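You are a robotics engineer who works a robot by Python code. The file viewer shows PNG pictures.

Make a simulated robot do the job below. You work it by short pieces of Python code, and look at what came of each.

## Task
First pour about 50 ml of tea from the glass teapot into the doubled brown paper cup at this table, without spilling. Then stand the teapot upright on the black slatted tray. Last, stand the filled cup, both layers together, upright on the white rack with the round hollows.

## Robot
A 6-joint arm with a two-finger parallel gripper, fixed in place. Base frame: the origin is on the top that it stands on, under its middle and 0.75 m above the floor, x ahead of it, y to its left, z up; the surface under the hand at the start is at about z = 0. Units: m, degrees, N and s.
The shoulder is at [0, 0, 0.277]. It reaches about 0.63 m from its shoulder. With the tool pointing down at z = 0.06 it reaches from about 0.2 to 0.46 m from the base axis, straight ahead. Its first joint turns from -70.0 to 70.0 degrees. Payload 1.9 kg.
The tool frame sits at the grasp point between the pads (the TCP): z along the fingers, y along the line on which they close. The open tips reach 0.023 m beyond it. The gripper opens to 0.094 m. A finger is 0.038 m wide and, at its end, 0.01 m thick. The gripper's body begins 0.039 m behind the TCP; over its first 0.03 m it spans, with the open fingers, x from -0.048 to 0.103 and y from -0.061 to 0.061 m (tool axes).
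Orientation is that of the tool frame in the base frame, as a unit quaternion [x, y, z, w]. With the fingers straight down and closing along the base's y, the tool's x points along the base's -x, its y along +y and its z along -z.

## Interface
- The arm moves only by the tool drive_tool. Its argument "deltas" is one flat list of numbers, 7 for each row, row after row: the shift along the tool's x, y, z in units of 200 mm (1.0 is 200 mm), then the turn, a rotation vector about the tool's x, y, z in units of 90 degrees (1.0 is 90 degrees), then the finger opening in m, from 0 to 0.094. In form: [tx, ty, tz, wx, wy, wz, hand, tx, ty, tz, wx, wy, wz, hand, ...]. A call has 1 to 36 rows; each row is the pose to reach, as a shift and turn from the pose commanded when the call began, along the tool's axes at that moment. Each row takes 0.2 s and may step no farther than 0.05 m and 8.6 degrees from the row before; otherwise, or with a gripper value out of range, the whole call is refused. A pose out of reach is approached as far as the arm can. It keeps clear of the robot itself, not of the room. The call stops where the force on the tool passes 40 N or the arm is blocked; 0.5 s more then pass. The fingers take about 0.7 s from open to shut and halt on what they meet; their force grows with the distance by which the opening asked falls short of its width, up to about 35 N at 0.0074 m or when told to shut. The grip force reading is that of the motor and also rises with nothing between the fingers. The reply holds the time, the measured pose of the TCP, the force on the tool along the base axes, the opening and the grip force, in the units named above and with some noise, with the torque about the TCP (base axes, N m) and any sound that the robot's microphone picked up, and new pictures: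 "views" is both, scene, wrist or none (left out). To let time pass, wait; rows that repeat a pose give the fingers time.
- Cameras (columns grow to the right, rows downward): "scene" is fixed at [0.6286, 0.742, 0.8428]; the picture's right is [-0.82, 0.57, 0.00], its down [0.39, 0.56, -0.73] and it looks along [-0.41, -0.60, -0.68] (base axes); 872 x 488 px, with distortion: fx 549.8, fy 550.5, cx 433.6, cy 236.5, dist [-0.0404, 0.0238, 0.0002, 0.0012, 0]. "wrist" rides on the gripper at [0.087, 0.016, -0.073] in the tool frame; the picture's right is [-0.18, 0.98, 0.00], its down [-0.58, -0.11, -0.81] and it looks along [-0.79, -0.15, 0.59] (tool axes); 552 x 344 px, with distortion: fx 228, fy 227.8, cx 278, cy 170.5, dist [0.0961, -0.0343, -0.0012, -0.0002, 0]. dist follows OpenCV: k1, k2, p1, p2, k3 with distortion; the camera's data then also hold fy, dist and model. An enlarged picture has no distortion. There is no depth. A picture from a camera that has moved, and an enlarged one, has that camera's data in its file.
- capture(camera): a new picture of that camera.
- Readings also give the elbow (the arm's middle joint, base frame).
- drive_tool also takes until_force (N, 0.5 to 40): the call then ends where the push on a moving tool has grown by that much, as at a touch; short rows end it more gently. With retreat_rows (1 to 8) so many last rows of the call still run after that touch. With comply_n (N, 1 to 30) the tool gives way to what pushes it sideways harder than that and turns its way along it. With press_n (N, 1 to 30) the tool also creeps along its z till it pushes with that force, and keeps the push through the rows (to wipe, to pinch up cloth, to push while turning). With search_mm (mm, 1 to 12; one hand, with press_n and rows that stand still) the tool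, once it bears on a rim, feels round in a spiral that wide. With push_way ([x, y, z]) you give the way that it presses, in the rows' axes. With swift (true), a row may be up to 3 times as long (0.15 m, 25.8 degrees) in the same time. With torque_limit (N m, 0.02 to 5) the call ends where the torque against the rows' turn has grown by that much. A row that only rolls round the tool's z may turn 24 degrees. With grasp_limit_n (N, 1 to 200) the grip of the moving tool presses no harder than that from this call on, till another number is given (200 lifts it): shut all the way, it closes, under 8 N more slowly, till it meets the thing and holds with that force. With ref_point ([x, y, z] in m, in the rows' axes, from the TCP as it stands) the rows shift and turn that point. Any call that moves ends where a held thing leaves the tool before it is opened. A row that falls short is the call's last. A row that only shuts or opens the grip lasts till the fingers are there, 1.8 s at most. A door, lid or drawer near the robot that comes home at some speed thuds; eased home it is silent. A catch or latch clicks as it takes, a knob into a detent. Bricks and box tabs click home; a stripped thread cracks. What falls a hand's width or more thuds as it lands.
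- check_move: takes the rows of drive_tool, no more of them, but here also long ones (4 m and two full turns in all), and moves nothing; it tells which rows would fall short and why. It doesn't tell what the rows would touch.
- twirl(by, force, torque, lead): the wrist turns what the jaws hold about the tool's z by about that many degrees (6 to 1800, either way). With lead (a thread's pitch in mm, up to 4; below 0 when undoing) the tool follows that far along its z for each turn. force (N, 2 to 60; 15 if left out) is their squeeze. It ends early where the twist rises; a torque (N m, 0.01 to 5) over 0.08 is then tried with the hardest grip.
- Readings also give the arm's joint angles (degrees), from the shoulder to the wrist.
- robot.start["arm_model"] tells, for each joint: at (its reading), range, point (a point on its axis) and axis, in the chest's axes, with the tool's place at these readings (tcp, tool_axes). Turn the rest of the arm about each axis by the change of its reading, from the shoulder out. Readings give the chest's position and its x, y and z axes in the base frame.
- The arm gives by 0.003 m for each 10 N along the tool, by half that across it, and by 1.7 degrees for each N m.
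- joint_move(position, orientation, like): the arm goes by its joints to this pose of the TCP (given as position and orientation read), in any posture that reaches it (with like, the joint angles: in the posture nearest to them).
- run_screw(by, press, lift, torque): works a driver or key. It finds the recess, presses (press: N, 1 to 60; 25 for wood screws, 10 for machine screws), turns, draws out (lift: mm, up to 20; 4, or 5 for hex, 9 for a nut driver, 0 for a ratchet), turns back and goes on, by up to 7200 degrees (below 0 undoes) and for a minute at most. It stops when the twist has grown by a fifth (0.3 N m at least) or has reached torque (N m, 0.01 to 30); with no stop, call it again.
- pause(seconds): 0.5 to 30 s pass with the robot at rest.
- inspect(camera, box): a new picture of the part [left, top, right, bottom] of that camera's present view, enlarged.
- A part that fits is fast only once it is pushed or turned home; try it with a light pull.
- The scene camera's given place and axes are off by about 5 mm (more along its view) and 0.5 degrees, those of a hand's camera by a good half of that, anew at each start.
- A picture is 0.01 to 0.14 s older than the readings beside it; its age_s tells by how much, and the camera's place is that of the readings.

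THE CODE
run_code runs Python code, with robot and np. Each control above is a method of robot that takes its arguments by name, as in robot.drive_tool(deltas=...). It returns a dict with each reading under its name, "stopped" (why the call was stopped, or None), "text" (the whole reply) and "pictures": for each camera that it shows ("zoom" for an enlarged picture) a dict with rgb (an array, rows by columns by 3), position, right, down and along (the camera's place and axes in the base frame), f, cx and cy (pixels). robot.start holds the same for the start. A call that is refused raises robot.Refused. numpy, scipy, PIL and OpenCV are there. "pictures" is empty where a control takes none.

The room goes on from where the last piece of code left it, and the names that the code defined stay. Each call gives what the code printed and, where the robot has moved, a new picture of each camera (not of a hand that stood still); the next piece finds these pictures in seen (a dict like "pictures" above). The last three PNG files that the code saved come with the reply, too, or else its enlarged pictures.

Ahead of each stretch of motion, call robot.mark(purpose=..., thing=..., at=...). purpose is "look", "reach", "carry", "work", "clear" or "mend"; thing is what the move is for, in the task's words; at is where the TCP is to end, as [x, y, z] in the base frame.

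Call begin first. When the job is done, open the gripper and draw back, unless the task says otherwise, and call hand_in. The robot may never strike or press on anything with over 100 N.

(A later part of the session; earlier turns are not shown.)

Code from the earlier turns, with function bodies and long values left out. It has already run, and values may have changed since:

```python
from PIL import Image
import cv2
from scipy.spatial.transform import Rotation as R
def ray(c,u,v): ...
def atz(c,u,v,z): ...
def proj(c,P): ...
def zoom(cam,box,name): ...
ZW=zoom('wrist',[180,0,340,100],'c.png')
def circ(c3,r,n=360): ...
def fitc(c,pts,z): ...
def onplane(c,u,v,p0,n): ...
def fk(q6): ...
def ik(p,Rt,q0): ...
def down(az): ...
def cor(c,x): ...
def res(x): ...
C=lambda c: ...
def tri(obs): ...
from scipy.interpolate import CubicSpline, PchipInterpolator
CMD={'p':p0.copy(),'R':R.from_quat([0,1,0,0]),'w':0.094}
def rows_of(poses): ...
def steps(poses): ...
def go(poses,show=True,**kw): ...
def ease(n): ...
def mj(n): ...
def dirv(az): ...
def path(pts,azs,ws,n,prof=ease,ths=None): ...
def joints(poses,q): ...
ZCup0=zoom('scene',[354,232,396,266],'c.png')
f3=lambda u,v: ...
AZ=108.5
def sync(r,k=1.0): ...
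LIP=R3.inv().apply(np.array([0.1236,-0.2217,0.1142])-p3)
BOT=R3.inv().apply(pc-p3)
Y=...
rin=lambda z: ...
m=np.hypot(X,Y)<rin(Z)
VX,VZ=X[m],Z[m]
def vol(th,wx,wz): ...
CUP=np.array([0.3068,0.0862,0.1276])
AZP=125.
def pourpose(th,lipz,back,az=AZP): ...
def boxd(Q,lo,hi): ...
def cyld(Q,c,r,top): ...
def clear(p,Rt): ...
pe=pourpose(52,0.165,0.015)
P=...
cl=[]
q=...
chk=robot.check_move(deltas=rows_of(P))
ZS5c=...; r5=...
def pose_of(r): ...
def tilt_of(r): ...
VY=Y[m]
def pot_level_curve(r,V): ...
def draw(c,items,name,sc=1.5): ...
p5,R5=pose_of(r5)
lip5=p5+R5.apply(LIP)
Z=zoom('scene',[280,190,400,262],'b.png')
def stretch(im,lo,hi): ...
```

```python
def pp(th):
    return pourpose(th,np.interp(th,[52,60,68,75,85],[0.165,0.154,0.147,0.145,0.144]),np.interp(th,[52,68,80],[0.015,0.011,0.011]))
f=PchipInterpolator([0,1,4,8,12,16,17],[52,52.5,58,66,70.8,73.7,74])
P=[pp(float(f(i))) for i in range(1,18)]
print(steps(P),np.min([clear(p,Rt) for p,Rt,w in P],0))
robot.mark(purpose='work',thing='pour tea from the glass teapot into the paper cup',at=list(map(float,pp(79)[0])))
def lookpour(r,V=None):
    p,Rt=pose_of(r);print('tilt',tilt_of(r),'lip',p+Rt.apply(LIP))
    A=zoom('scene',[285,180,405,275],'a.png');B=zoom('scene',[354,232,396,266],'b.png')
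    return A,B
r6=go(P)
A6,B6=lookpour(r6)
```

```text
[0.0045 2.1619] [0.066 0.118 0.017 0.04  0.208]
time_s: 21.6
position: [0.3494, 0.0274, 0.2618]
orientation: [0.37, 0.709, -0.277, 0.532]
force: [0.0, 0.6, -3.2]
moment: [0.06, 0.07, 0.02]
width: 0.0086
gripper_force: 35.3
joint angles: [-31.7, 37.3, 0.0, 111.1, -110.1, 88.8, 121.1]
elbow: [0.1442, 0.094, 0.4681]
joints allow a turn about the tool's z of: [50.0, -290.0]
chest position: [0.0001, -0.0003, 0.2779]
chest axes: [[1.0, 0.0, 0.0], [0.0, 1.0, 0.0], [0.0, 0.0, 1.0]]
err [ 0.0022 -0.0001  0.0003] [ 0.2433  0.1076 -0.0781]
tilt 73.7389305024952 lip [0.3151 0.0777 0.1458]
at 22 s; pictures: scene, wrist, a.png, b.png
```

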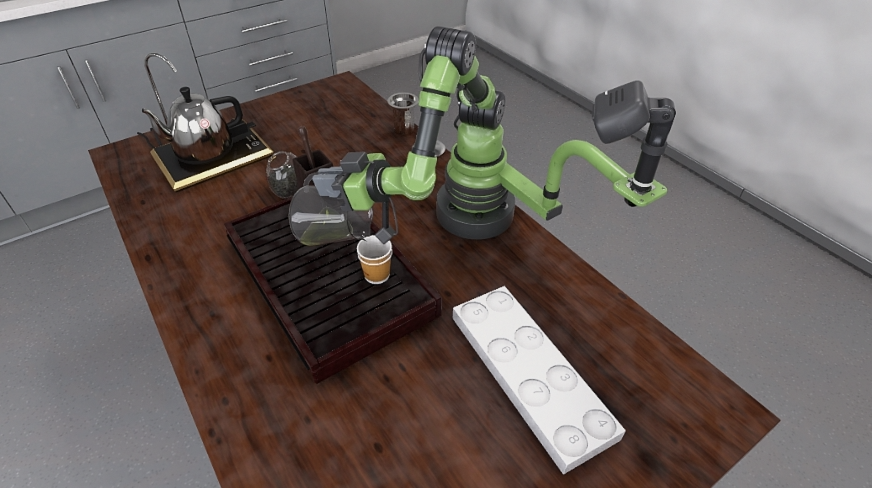

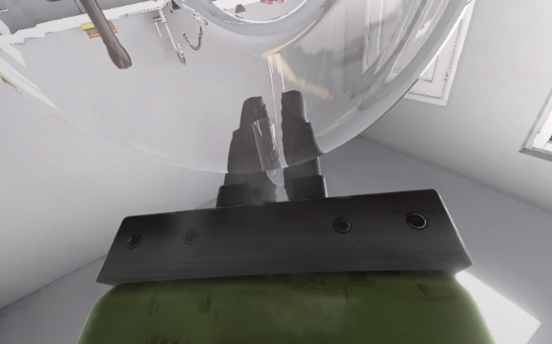

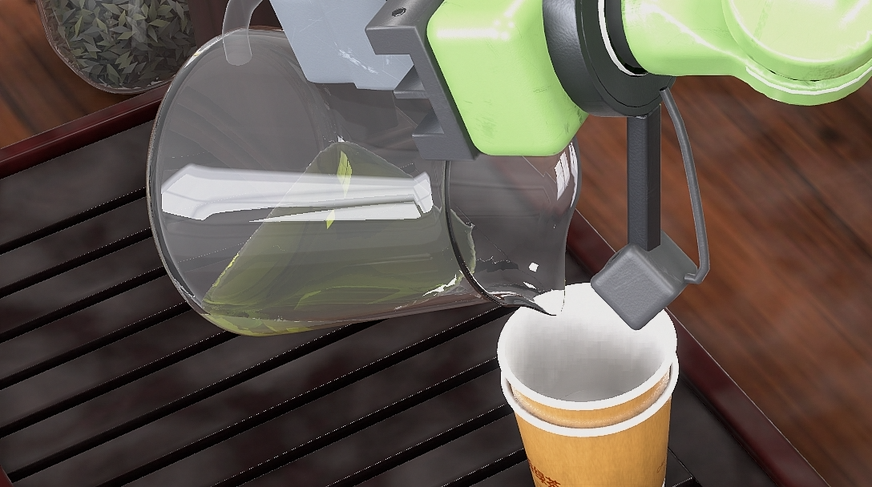

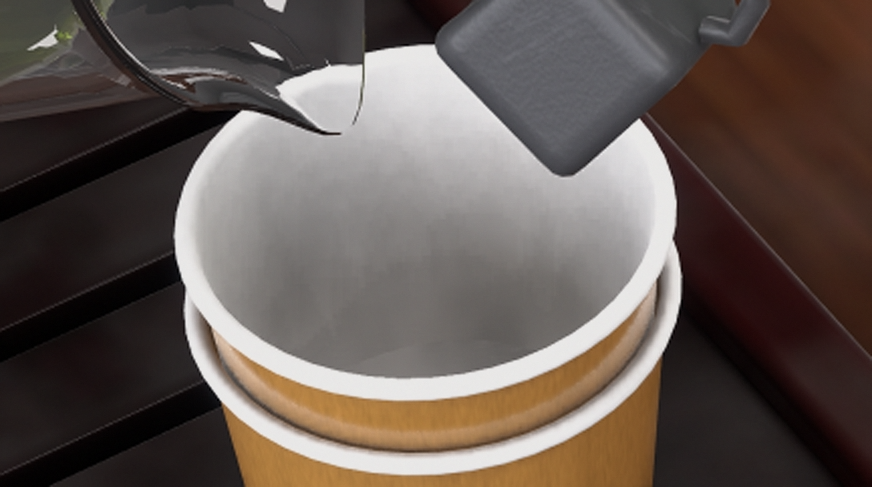

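```python
draw(C(A6),[(pot_level_curve(r6,95),(255,0,0)),(pot_level_curve(r6,80),(0,255,255))],'c.png')
P=[pp(t) for t in [74.6,75.7,76.8,77.8,78.6,79.3,79.9,80.5,81]]
r7=go(P)
A7,B7=lookpour(r7)
```

```text
time_s: 24.4
position: [0.3402, 0.0409, 0.2669]
orientation: [0.352, 0.675, -0.299, 0.575]
force: [0.2, 0.2, -4.1]
moment: [0.06, 0.06, -0.02]
width: 0.0086
gripper_force: 34.7
joint angles: [-35.4, 39.9, 0.0, 111.3, -115.4, 98.8, 120.7]
elbow: [0.1506, 0.1071, 0.4599]
joints allow a turn about the tool's z of: [50.0, -290.0]
chest position: [0.0001, -0.0003, 0.2779]
chest axes: [[1.0, 0.0, 0.0], [0.0, 1.0, 0.0], [0.0, 0.0, 1.0]]
err [ 0.0013  0.0015 -0.0002] [ 0.1871  0.0505 -0.0262]
tilt 80.8178288629522 lip [0.3144 0.0791 0.1443]
at 25 s; pictures: scene, wrist, c.png, a.png, b.png
```

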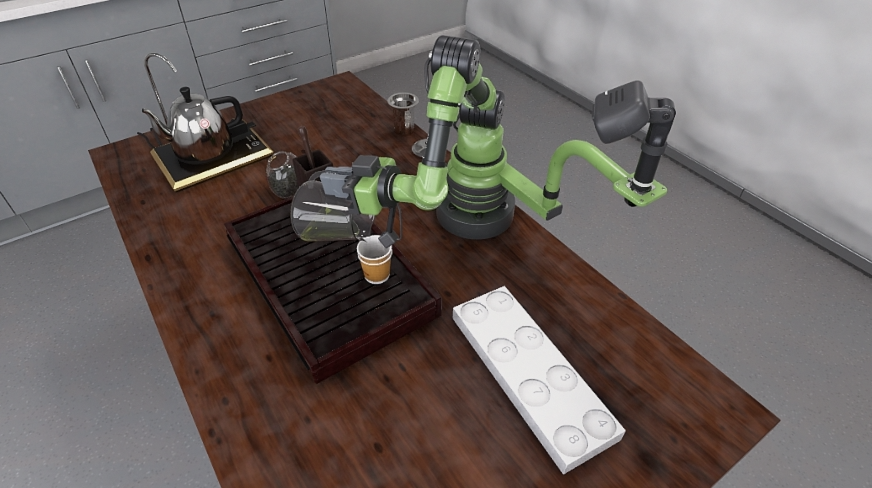

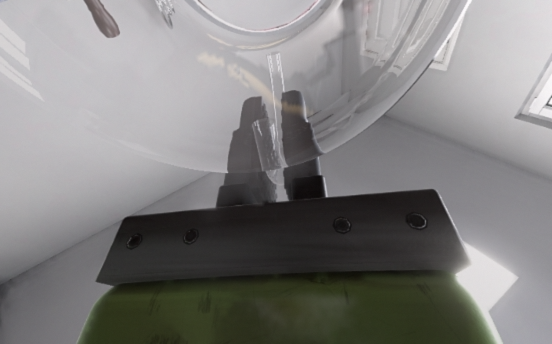

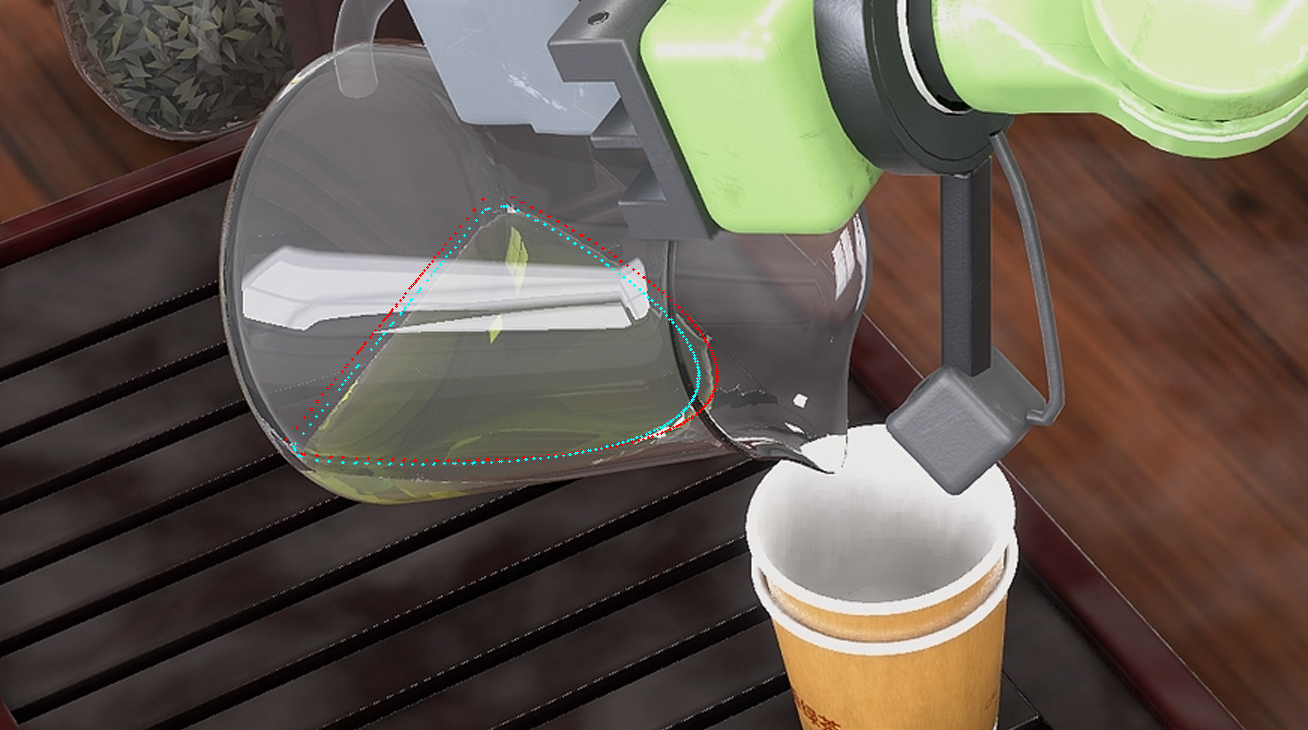

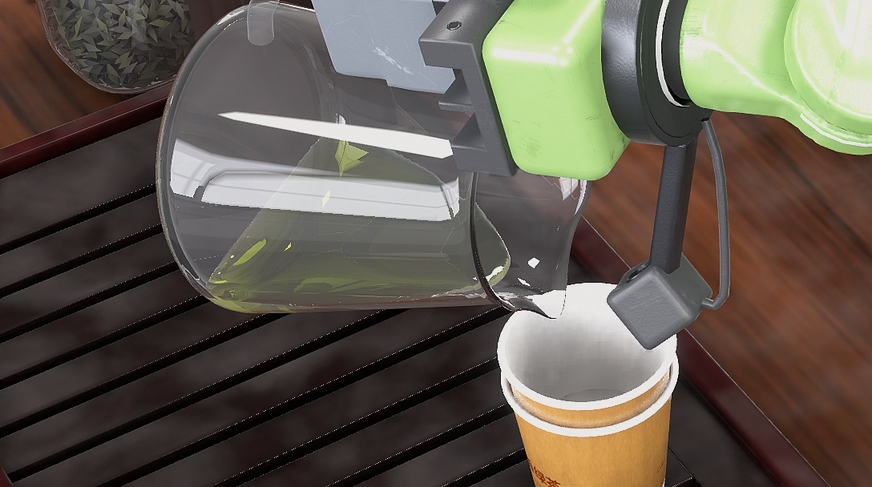

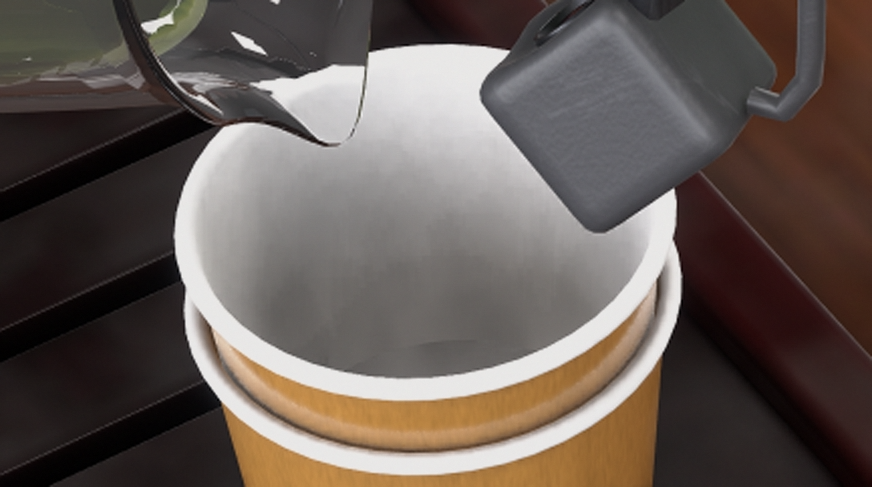

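```python
A7b=zoom('scene',[345,218,395,266],'a.png')
B7b=zoom('scene',[354,232,396,266],'b.png')
ims=[stretch(b['rgb'][230:400,220:660],70,160) for b in (ZCup0,B6,B7,B7b)]
Image.fromarray(np.vstack([np.hstack(ims[:2]),np.hstack(ims[2:])])).resize((1540,595),Image.BICUBIC).save('b.png')
draw(C(A7),[(pot_level_curve(r7,95),(255,0,0)),(pot_level_curve(r7,80),(0,255,255))],'c.png')
```

```text
at 25 s; pictures: a.png, b.png, c.png
```

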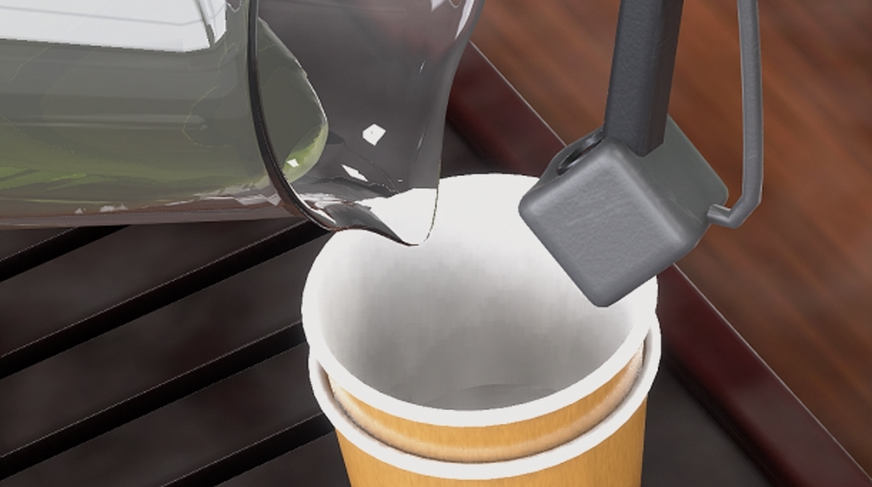

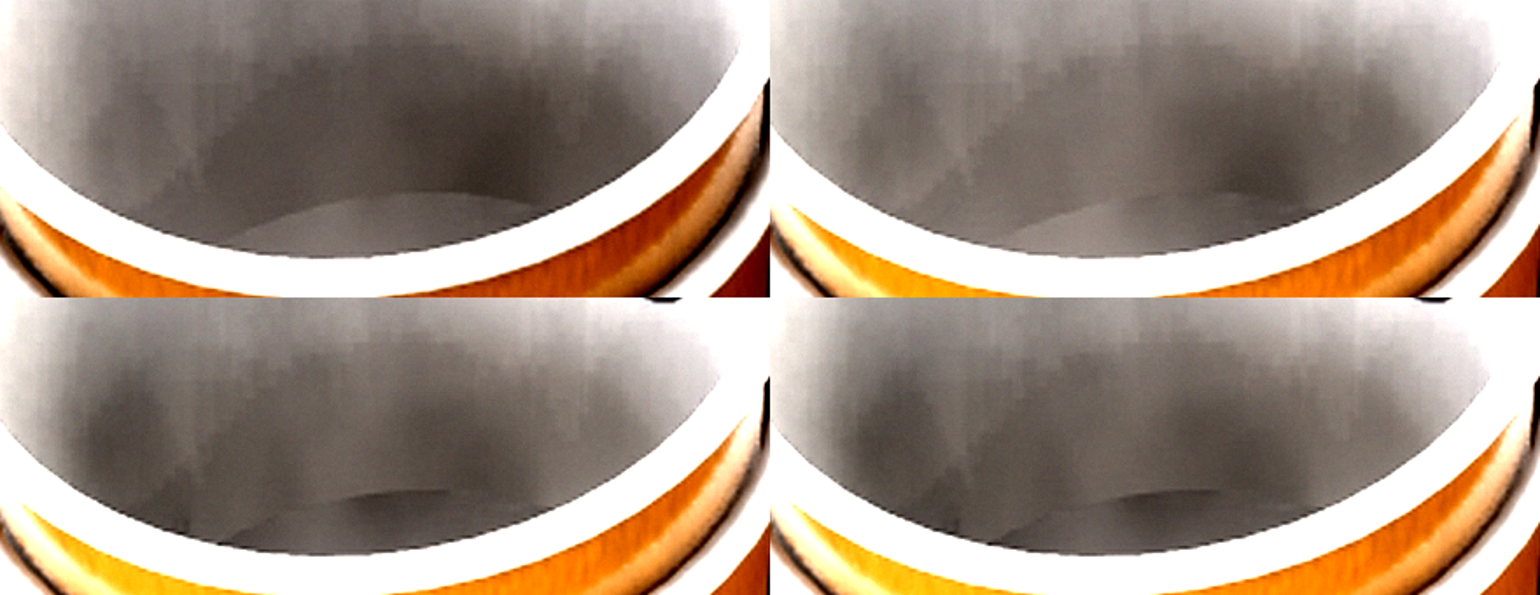

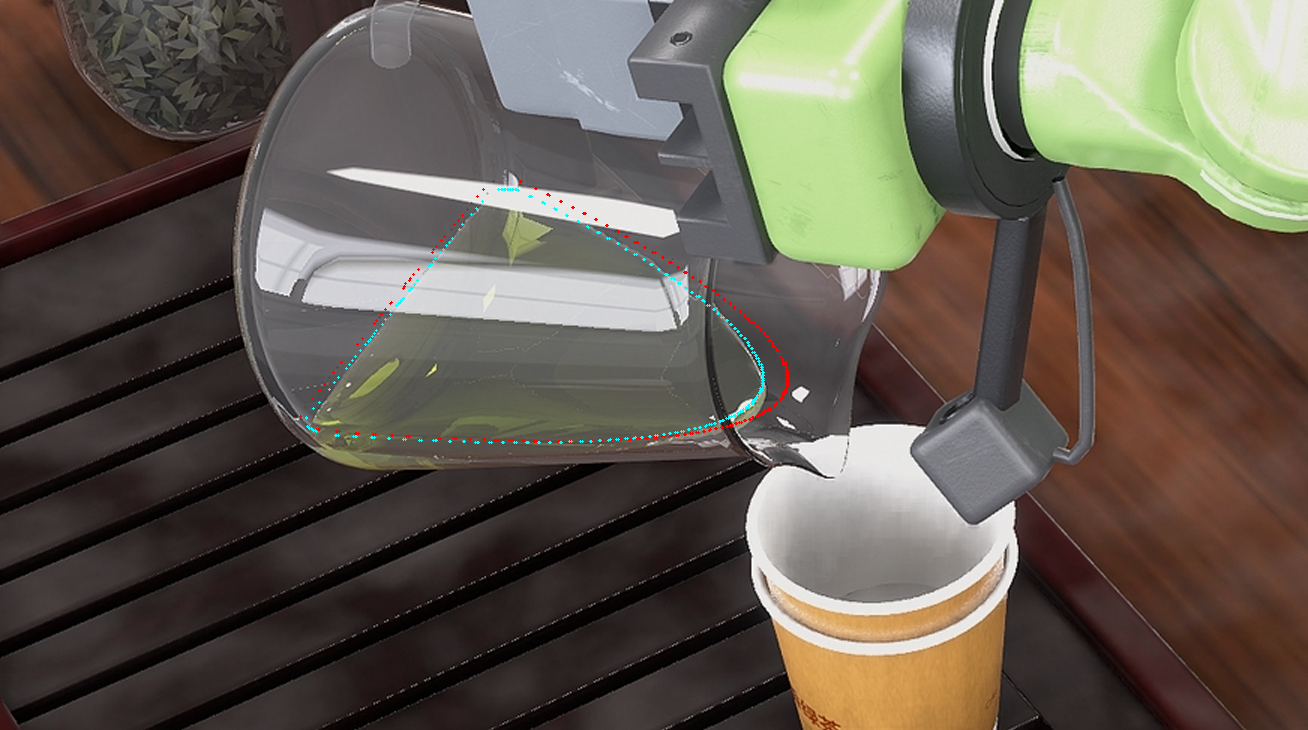

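```python
P=[pp(t) for t in np.linspace(81,85,9)[1:]]
r8=go(P)
A8,B8=lookpour(r8)
```

```text
time_s: 26.9
position: [0.3363, 0.0455, 0.2691]
orientation: [0.339, 0.655, -0.312, 0.598]
force: [0.3, 0.5, -2.4]
moment: [0.07, 0.04, 0.02]
width: 0.0086
gripper_force: 35.2
joint angles: [-37.0, 41.6, 0.0, 111.8, -118.7, 104.5, 120.3]
elbow: [0.149, 0.1162, 0.4551]
joints allow a turn about the tool's z of: [50.0, -290.0]
chest position: [0.0001, -0.0003, 0.2779]
chest axes: [[1.0, 0.0, 0.0], [0.0, 1.0, 0.0], [0.0, 0.0, 1.0]]
err [ 0.0024 -0.001  -0.0005] [-0.0165  0.218   0.0997]
tilt 84.88836611479344 lip [0.315  0.0761 0.1436]
at 27 s; pictures: scene, wrist, a.png, b.png
```

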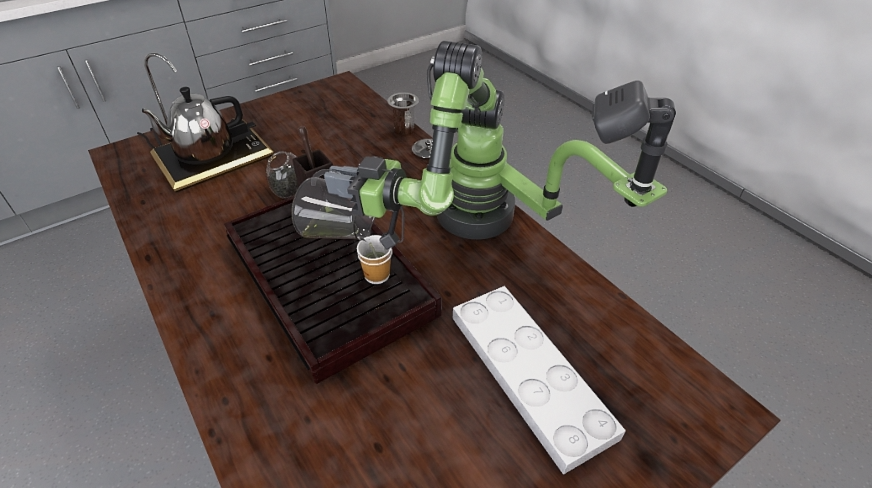

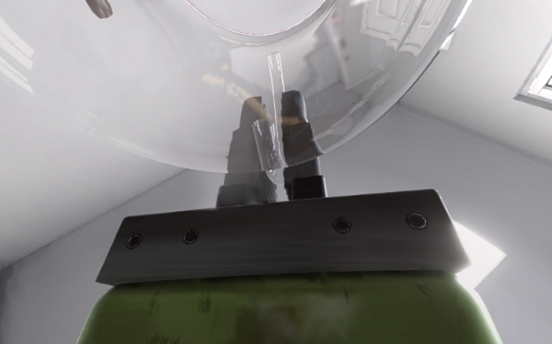

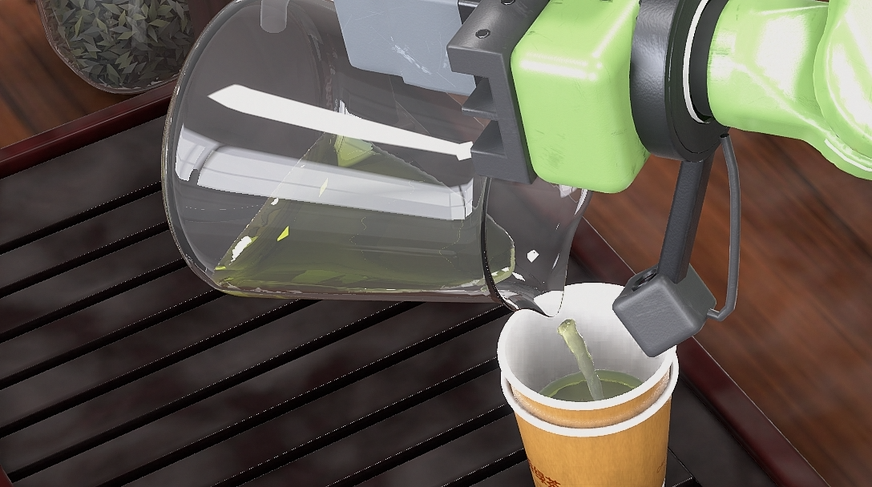

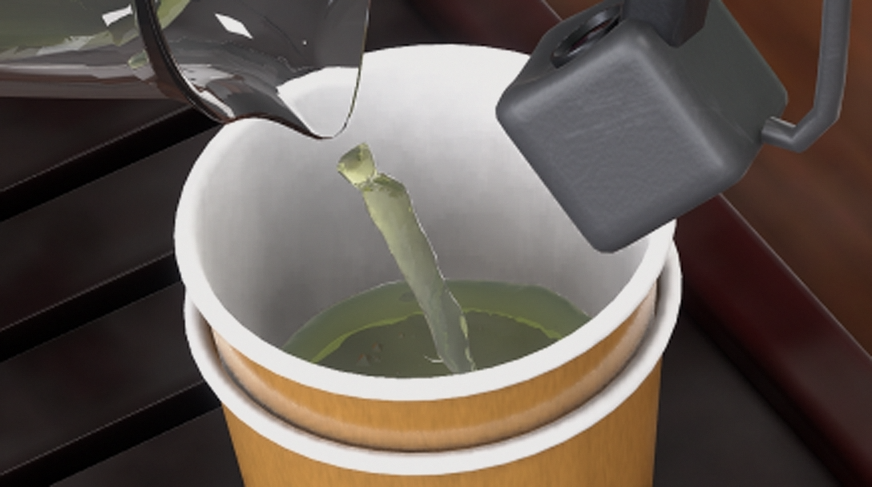

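```python
A8b=zoom('scene',[285,180,405,275],'a.png');B8b=zoom('scene',[354,232,396,266],'b.png')
inner=[(195,230),(215,165),(270,110),(350,72),(445,59),(540,78),(610,122),(648,175),(655,215),(630,280),(570,335),(490,369),(410,378),(320,362),(245,318),(207,270)]
outer=[(175,235),(195,165),(250,105),(340,59),(445,44),(550,64),(625,112),(668,170),(676,215),(650,290),(590,347),(500,390),(410,401),(310,382),(230,335),(188,280)]
print(fitc(C(ZCup0),inner,0.1276),fitc(C(ZCup0),outer,0.1276))
cc=fitc(C(ZCup0),inner,0.1276)[0]
rcup=lambda z:np.interp(z,[0.06,0.1276],[0.0255-0.019*(0.0295-0.0255)/0.0486,0.0295])
from scipy.optimize import brentq
def level(c,u,v):
    return brentq(lambda zz:np.linalg.norm(atz(C(c),u,v,zz)[:2]-cc[:2])-rcup(zz),0.065,atz_min(c,u,v))
def atz_min(c,u,v):
    zs=np.linspace(0.06,0.16,101);return zs[np.argmin([np.linalg.norm(atz(C(c),u,v,zz)[:2]-cc[:2]) for zz in zs])]
zf=level(ZCup0,465,340);print('floor',zf)
def cupvol(zl):
    zs=np.linspace(zf,zl,50);return np.mean(np.pi*rcup(zs)**2)*(zl-zf)*1e6
for v in (280,260,240,220,200,180,170,160,150,140): print(v,round(level(ZCup0,460,v),4),round(cupvol(level(ZCup0,460,v)),1))
def teatop(c,u0=445,u1=480):
    a=c['rgb'][:,u0:u1].astype(float).mean(1);g_=a[:,1]-a[:,2]
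    return [v for v in range(70,370) if (g_[v:v+6]>9).all()][:1]
print(teatop(B8,470,490),teatop(B8b))
draw(C(A8b),[(pot_level_curve(r8,65),(255,0,0)),(pot_level_curve(r8,50),(0,255,255))],'c.png')
```

```text
(array([0.3068, 0.0857, 0.0292]), np.float64(0.0007041164520058089)) (array([0.307 , 0.0862, 0.0322]), np.float64(0.0008157609172154481))
floor 0.0792458904140249
280 0.0898 22.3
260 0.0933 30.0
240 0.0967 37.8
220 0.1002 45.8
200 0.1036 53.9
180 0.1071 62.2
170 0.1088 66.3
160 0.1105 70.6
150 0.1122 74.8
140 0.1139 79.1
[280] [286]
at 29 s; pictures: a.png, b.png, c.png
```

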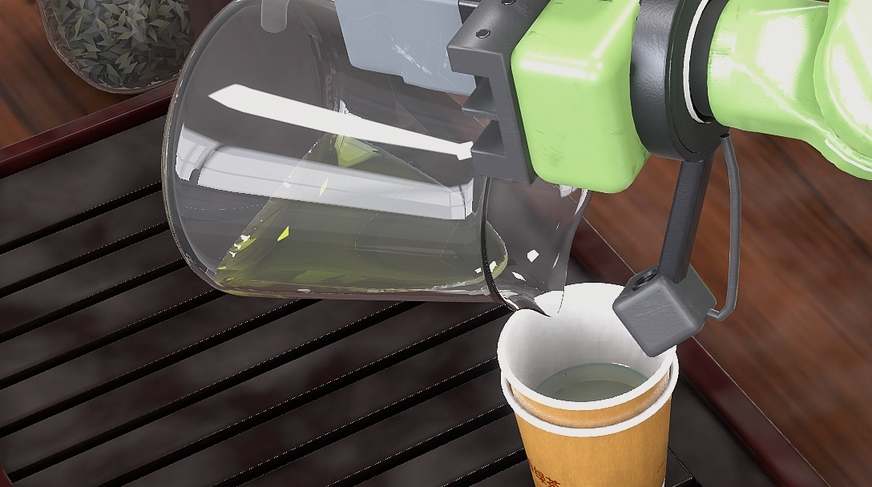

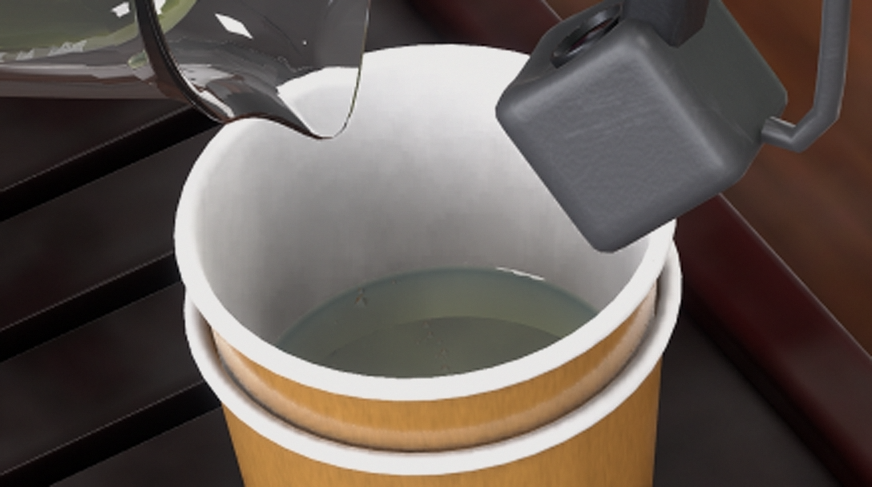

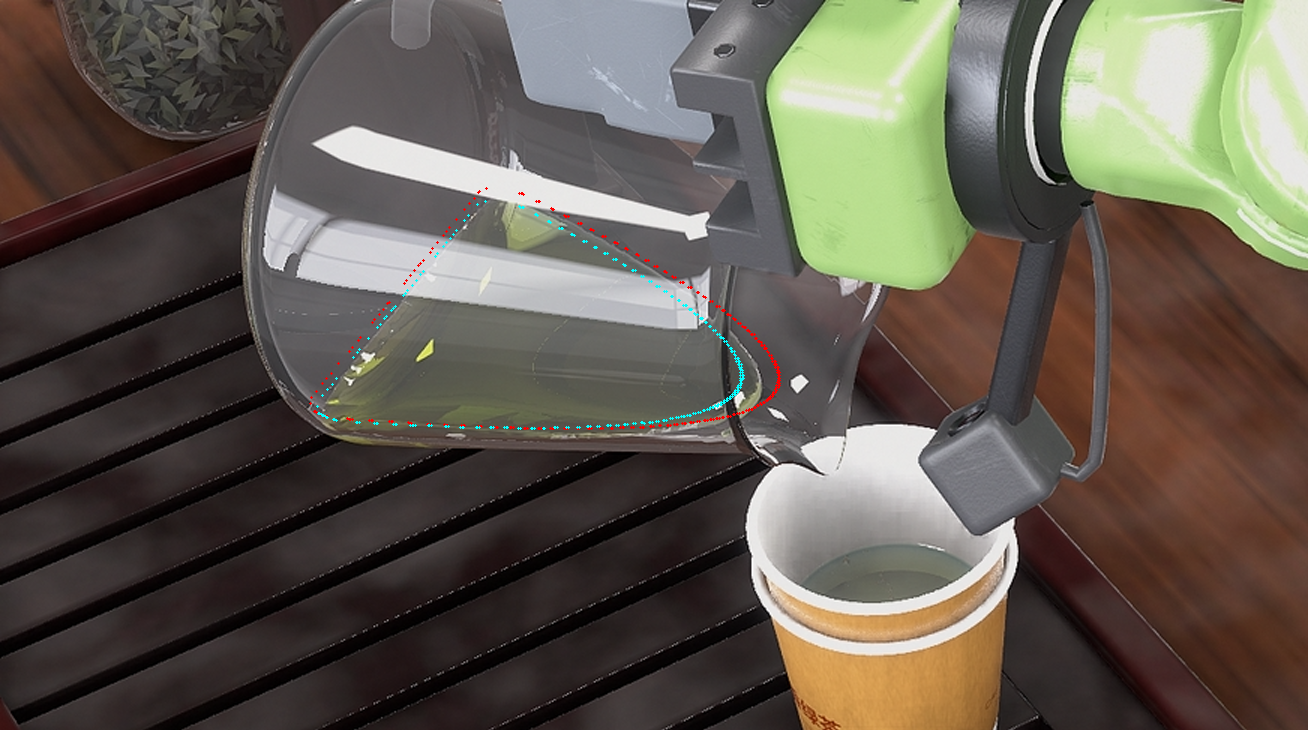

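```python
for th in (80.8,84.9,86,87,88,89,89.5,90): print(th,vol(th,0.0387,0.100))
P=[pp(t) for t in [85.5,86.2,86.9,87.6,88.2,88.8,89.2]]
print(np.min([clear(p,Rt) for p,Rt,w in P],0))
r9=go(P)
A9,B9=lookpour(r9)
```

```text
80.8 84.888
84.9 59.05
86 52.642
87 46.908
88 41.468
89 36.488
89.5 34.098
90 29.79
[0.084 0.129 0.016 0.079 0.202]
time_s: 30.2
position: [0.3308, 0.0543, 0.2715]
orientation: [0.33, 0.634, -0.323, 0.62]
force: [-0.1, 0.2, -2.8]
moment: [0.1, 0.06, 0.02]
width: 0.0086
gripper_force: 34.9
joint angles: [-38.9, 43.3, 0.0, 111.6, -121.6, 110.5, 119.2]
elbow: [0.1486, 0.1221, 0.4478]
joints allow a turn about the tool's z of: [50.0, -290.0]
chest position: [0.0001, -0.0003, 0.2779]
chest axes: [[1.0, 0.0, 0.0], [0.0, 1.0, 0.0], [0.0, 0.0, 1.0]]
err [ 0.0022  0.0001 -0.0005] [ 0.3718  0.2857 -0.0149]
tilt 88.73158633426335 lip [0.3147 0.0782 0.1437]
at 30 s; pictures: scene, wrist, a.png, b.png
```

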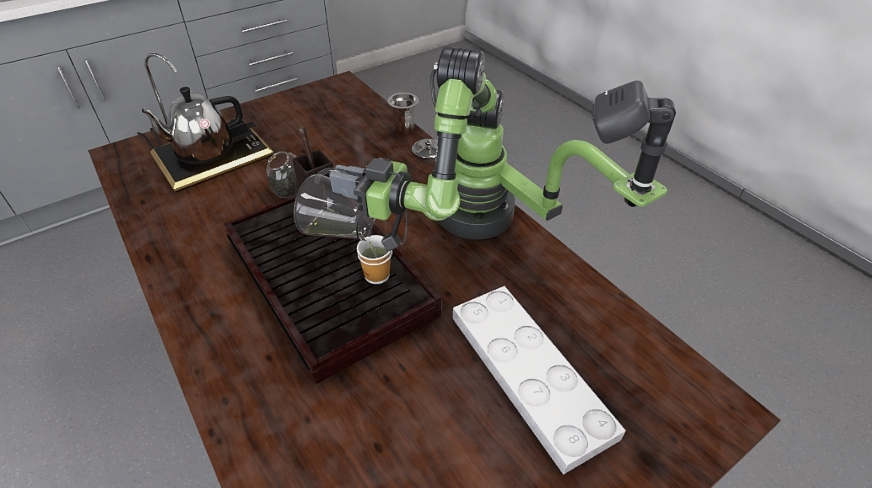

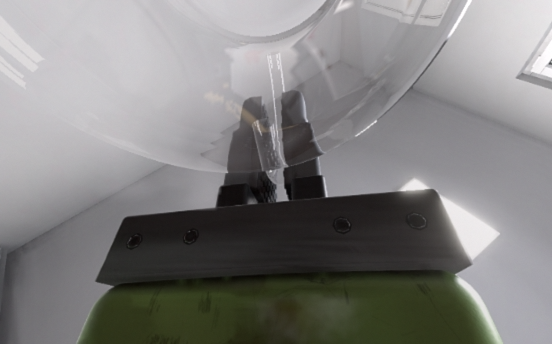

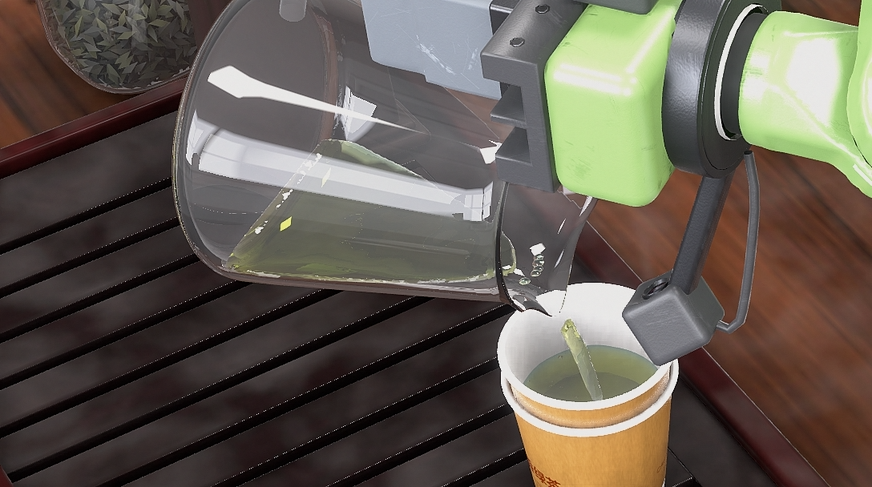

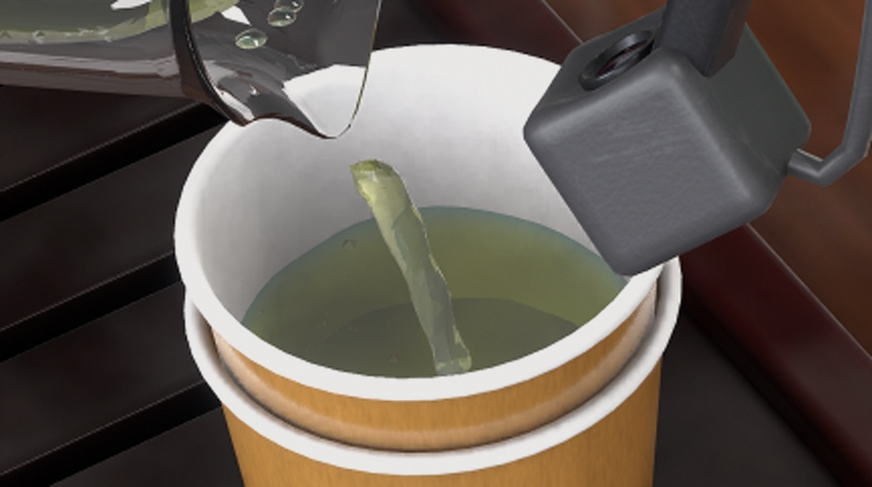

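```python
A9b=zoom('scene',[285,180,405,275],'a.png');B9b=zoom('scene',[354,232,396,266],'b.png')
draw(C(A9b),[(pot_level_curve(r9,40),(255,0,0)),(pot_level_curve(r9,28),(0,255,255))],'c.png')
print(teatop(B9b))
```

```text
[217]
at 34 s; pictures: a.png, b.png, c.png
```

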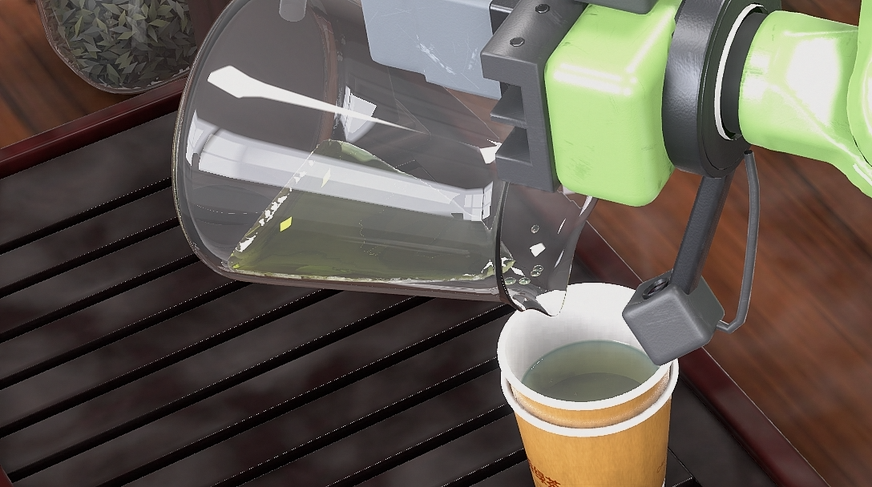

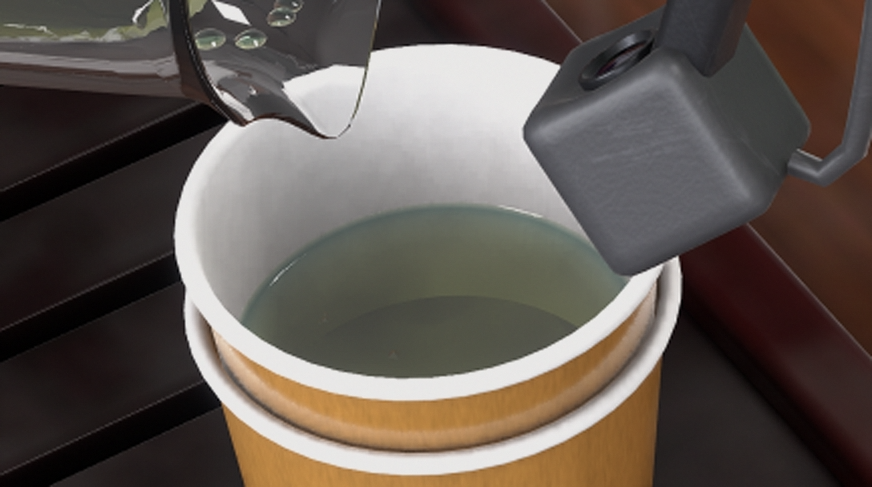

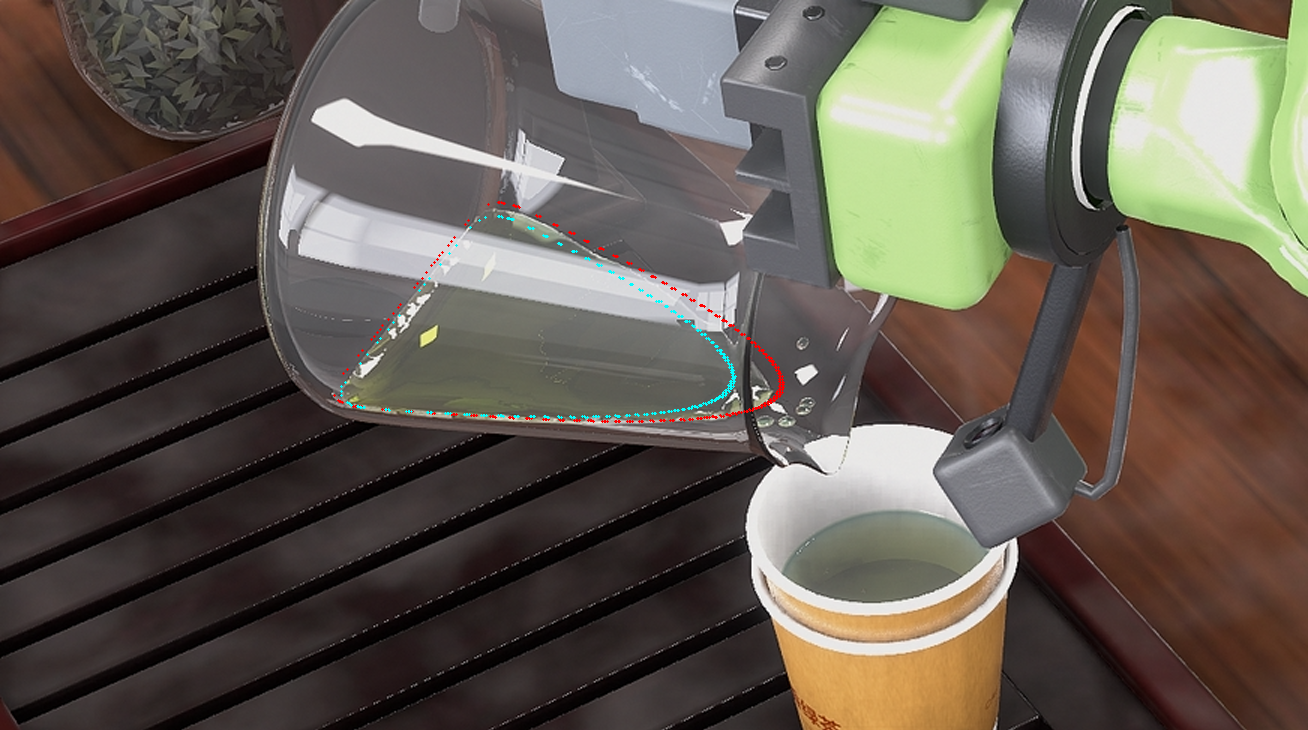

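```python
PC2=np.array([0.388,-0.045,0.053]);AZ2=125.
pT=PC2-down(AZ2).apply(BOT);print(pT)
keys=[pp(89.2),pp(78),pourpose(62,0.158,0.012),pourpose(48,0.176,0.018)]
kp=[k[0] for k in keys];kt=[89.2,78,62,48]
Rt=down(AZ2)*R.from_euler('y',-22,degrees=True);kp.append(np.array([0.385,-0.035,0.112])-Rt.apply(BOT));kt.append(22)
kp.append(pT+[0,0,0.03]);kt.append(2.5)
kp.append(pT+[0,0,0.012]);kt.append(0)
P=path(kp,[AZP]*7,[0]*7,28,ths=kt)
q=np.array([-39,43,111,-121,110,119.])
for p,Rt,w in P[::2]+P[-1:]:
    q,e=ik(p,Rt,q);print(p,clear(p,Rt),np.round(q),p+Rt.apply(LIP))
print(steps(P))
chk=robot.check_move(deltas=rows_of(P));print(chk['text'])
cl=np.min([clear(p,Rt) for p,Rt,w in P],0)
if cl[:3].min()>0.014 and cl[3]>0.005 and 'every row is in reach' in chk['text']:
    robot.mark(purpose='carry',thing='glass teapot',at=list(map(float,pT)))
    r10=go(P,views='both')
    A10=zoom('scene',[230,130,430,300],'a.png');B10=zoom('scene',[354,232,396,266],'b.png');ZW10=zoom('wrist',[170,20,410,220],'c.png')
```

```text
[ 0.4291 -0.104   0.1411]
[0.329  0.0535 0.2717] [0.087 0.131 0.016 0.085 0.202] [ -39.   43.  112. -121.  110.  119.] [0.3131 0.0772 0.1439]
[0.3327 0.0482 0.2696] [0.085 0.129 0.015 0.079 0.204] [ -38.   42.  112. -119.  106.  120.] [0.3131 0.0772 0.1434]
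[0.3396 0.0384 0.2661] [0.08  0.126 0.016 0.069 0.206] [ -35.   39.  112. -115.   98.  121.] [0.3131 0.0772 0.1438]
[0.3491 0.0247 0.2626] [0.075 0.123 0.02  0.059 0.209] [ -31.   36.  111. -109.   87.  121.] [0.3131 0.0772 0.1482]
[0.3609 0.008  0.2592] [0.069 0.12  0.028 0.05  0.213] [-25.  33. 109. -99.  74. 116.] [0.3137 0.0764 0.158 ]
[ 0.3743 -0.011   0.2552] [0.066 0.118 0.034 0.045 0.219] [-17.  31. 103. -85.  61. 104.] [0.3164 0.0728 0.1729]
[ 0.3861 -0.0304  0.2466] [0.062 0.115 0.039 0.041 0.225] [-10.  32.  97. -67.  54.  87.] [0.3202 0.0648 0.1855]
[ 0.3967 -0.0495  0.2324] [0.057 0.11  0.044 0.037 0.233] [ -3.  36.  89. -49.  53.  67.] [0.3255 0.0532 0.1931]
[ 0.4065 -0.0668  0.2171] [0.052 0.106 0.05  0.033 0.242] [  3.  41.  79. -36.  57.  49.] [0.3327 0.0396 0.1974]
[ 0.4175 -0.0851  0.2019] [0.046 0.1   0.061 0.031 0.253] [  8.  48.  68. -29.  66.  35.] [0.3429 0.0225 0.1994]
[ 0.4259 -0.0988  0.1867] [0.041 0.096 0.069 0.027 0.258] [ 11.  55.  56. -26.  75.  25.] [0.3515 0.0084 0.1977]
[ 0.429  -0.104   0.1729] [0.041 0.096 0.07  0.021 0.258] [ 13.  60.  49. -25.  81.  20.] [0.3552 0.0024 0.1923]
[ 0.4291 -0.104   0.1611] [0.042 0.097 0.067 0.013 0.256] [ 13.  63.  46. -24.  83.  18.] [0.3557 0.0018 0.185 ]
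[ 0.4291 -0.104   0.154 ] [0.042 0.097 0.066 0.008 0.255] [ 14.  64.  46. -24.  83.  18.] [0.3559 0.0015 0.1798]
[ 0.4291 -0.104   0.1531] [0.042 0.097 0.066 0.007 0.255] [ 14.  64.  46. -24.  83.  17.] [0.3559 0.0014 0.179 ]
[0.0131 5.904 ]
every row is in reach
time_s: 42.2
position: [0.4292, -0.1054, 0.1534]
orientation: [0.461, 0.887, -0.002, 0.001]
force: [-0.2, -0.4, -2.3]
moment: [-0.15, -0.14, -0.02]
width: 0.0086
gripper_force: 35.1
joint angles: [13.6, 65.3, 0.0, 43.7, -24.5, 84.2, 17.2]
elbow: [0.2375, -0.0579, 0.3644]
joints allow a turn about the tool's z of: [150.0, -190.0]
chest position: [0.0001, -0.0003, 0.2779]
chest axes: [[1.0, 0.0, 0.0], [0.0, 1.0, 0.0], [0.0, 0.0, 1.0]]
err [ 0.0001 -0.0014  0.0003] [-0.2563  0.0042  0.0755]
at 42 s; pictures: scene, wrist, a.png, b.png, c.png
```

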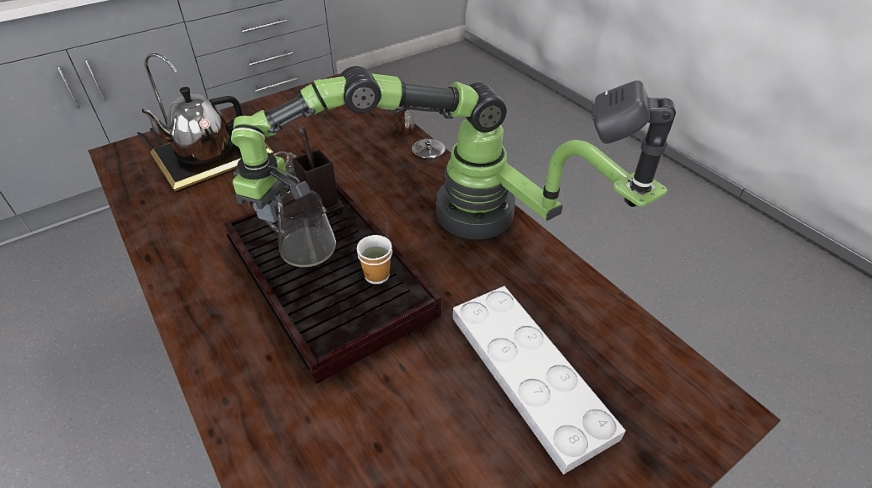

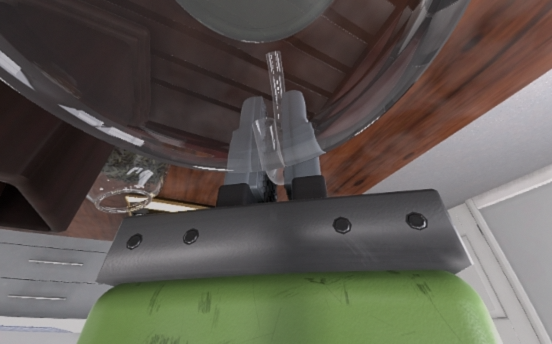

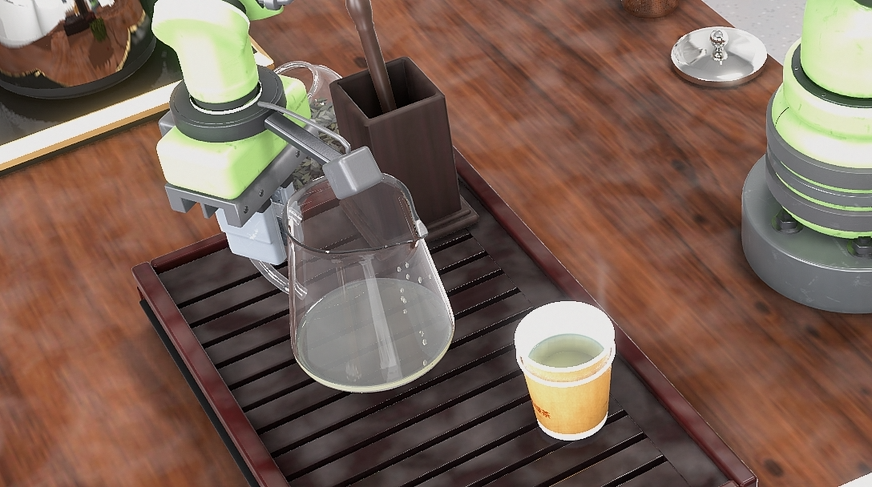

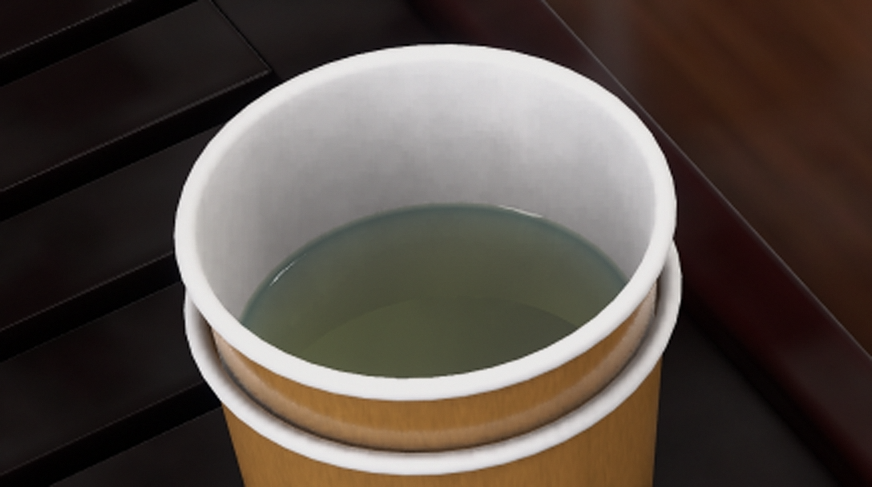

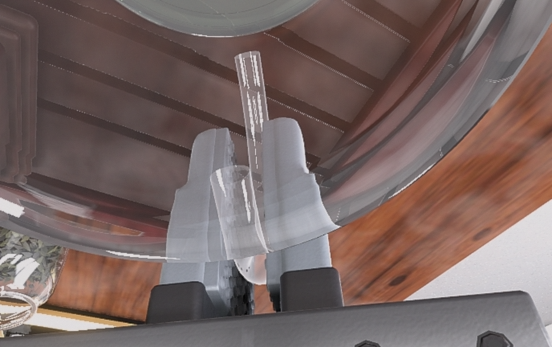

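```python
pS=CMD['p'].copy();RS=CMD['R']
dz=np.r_[0.002,0.0045,0.007,0.0085,np.arange(0.0095,0.0205,0.001)]
r11=go([(pS-[0,0,d],RS,0.0) for d in dz],until_force=2.0,views='both')
A11=zoom('scene',[250,170,370,280],'a.png')
```

```text
time_s: 44.2
position: [0.432, -0.1044, 0.1426]
orientation: [0.461, 0.887, -0.002, -0.001]
force: [0.5, -0.2, -2.2]
moment: [-0.08, -0.09, -0.01]
width: 0.0086
gripper_force: 35.2
joint angles: [13.6, 66.2, 0.0, 44.4, -23.7, 82.3, 17.8]
elbow: [0.2369, -0.0536, 0.3596]
joints allow a turn about the tool's z of: [150.0, -190.0]
chest position: [0.0001, -0.0003, 0.2779]
chest axes: [[1.0, 0.0, 0.0], [0.0, 1.0, 0.0], [0.0, 0.0, 1.0]]
stopped in row 7: the force on the tool changed by as much as was asked; the commanded pose now lies on the row's line, as far along as the tool got
err [ 0.0029 -0.0004  0.009 ] [-0.1504  0.2075  0.0755]
at 44 s; pictures: scene, wrist, a.png
```

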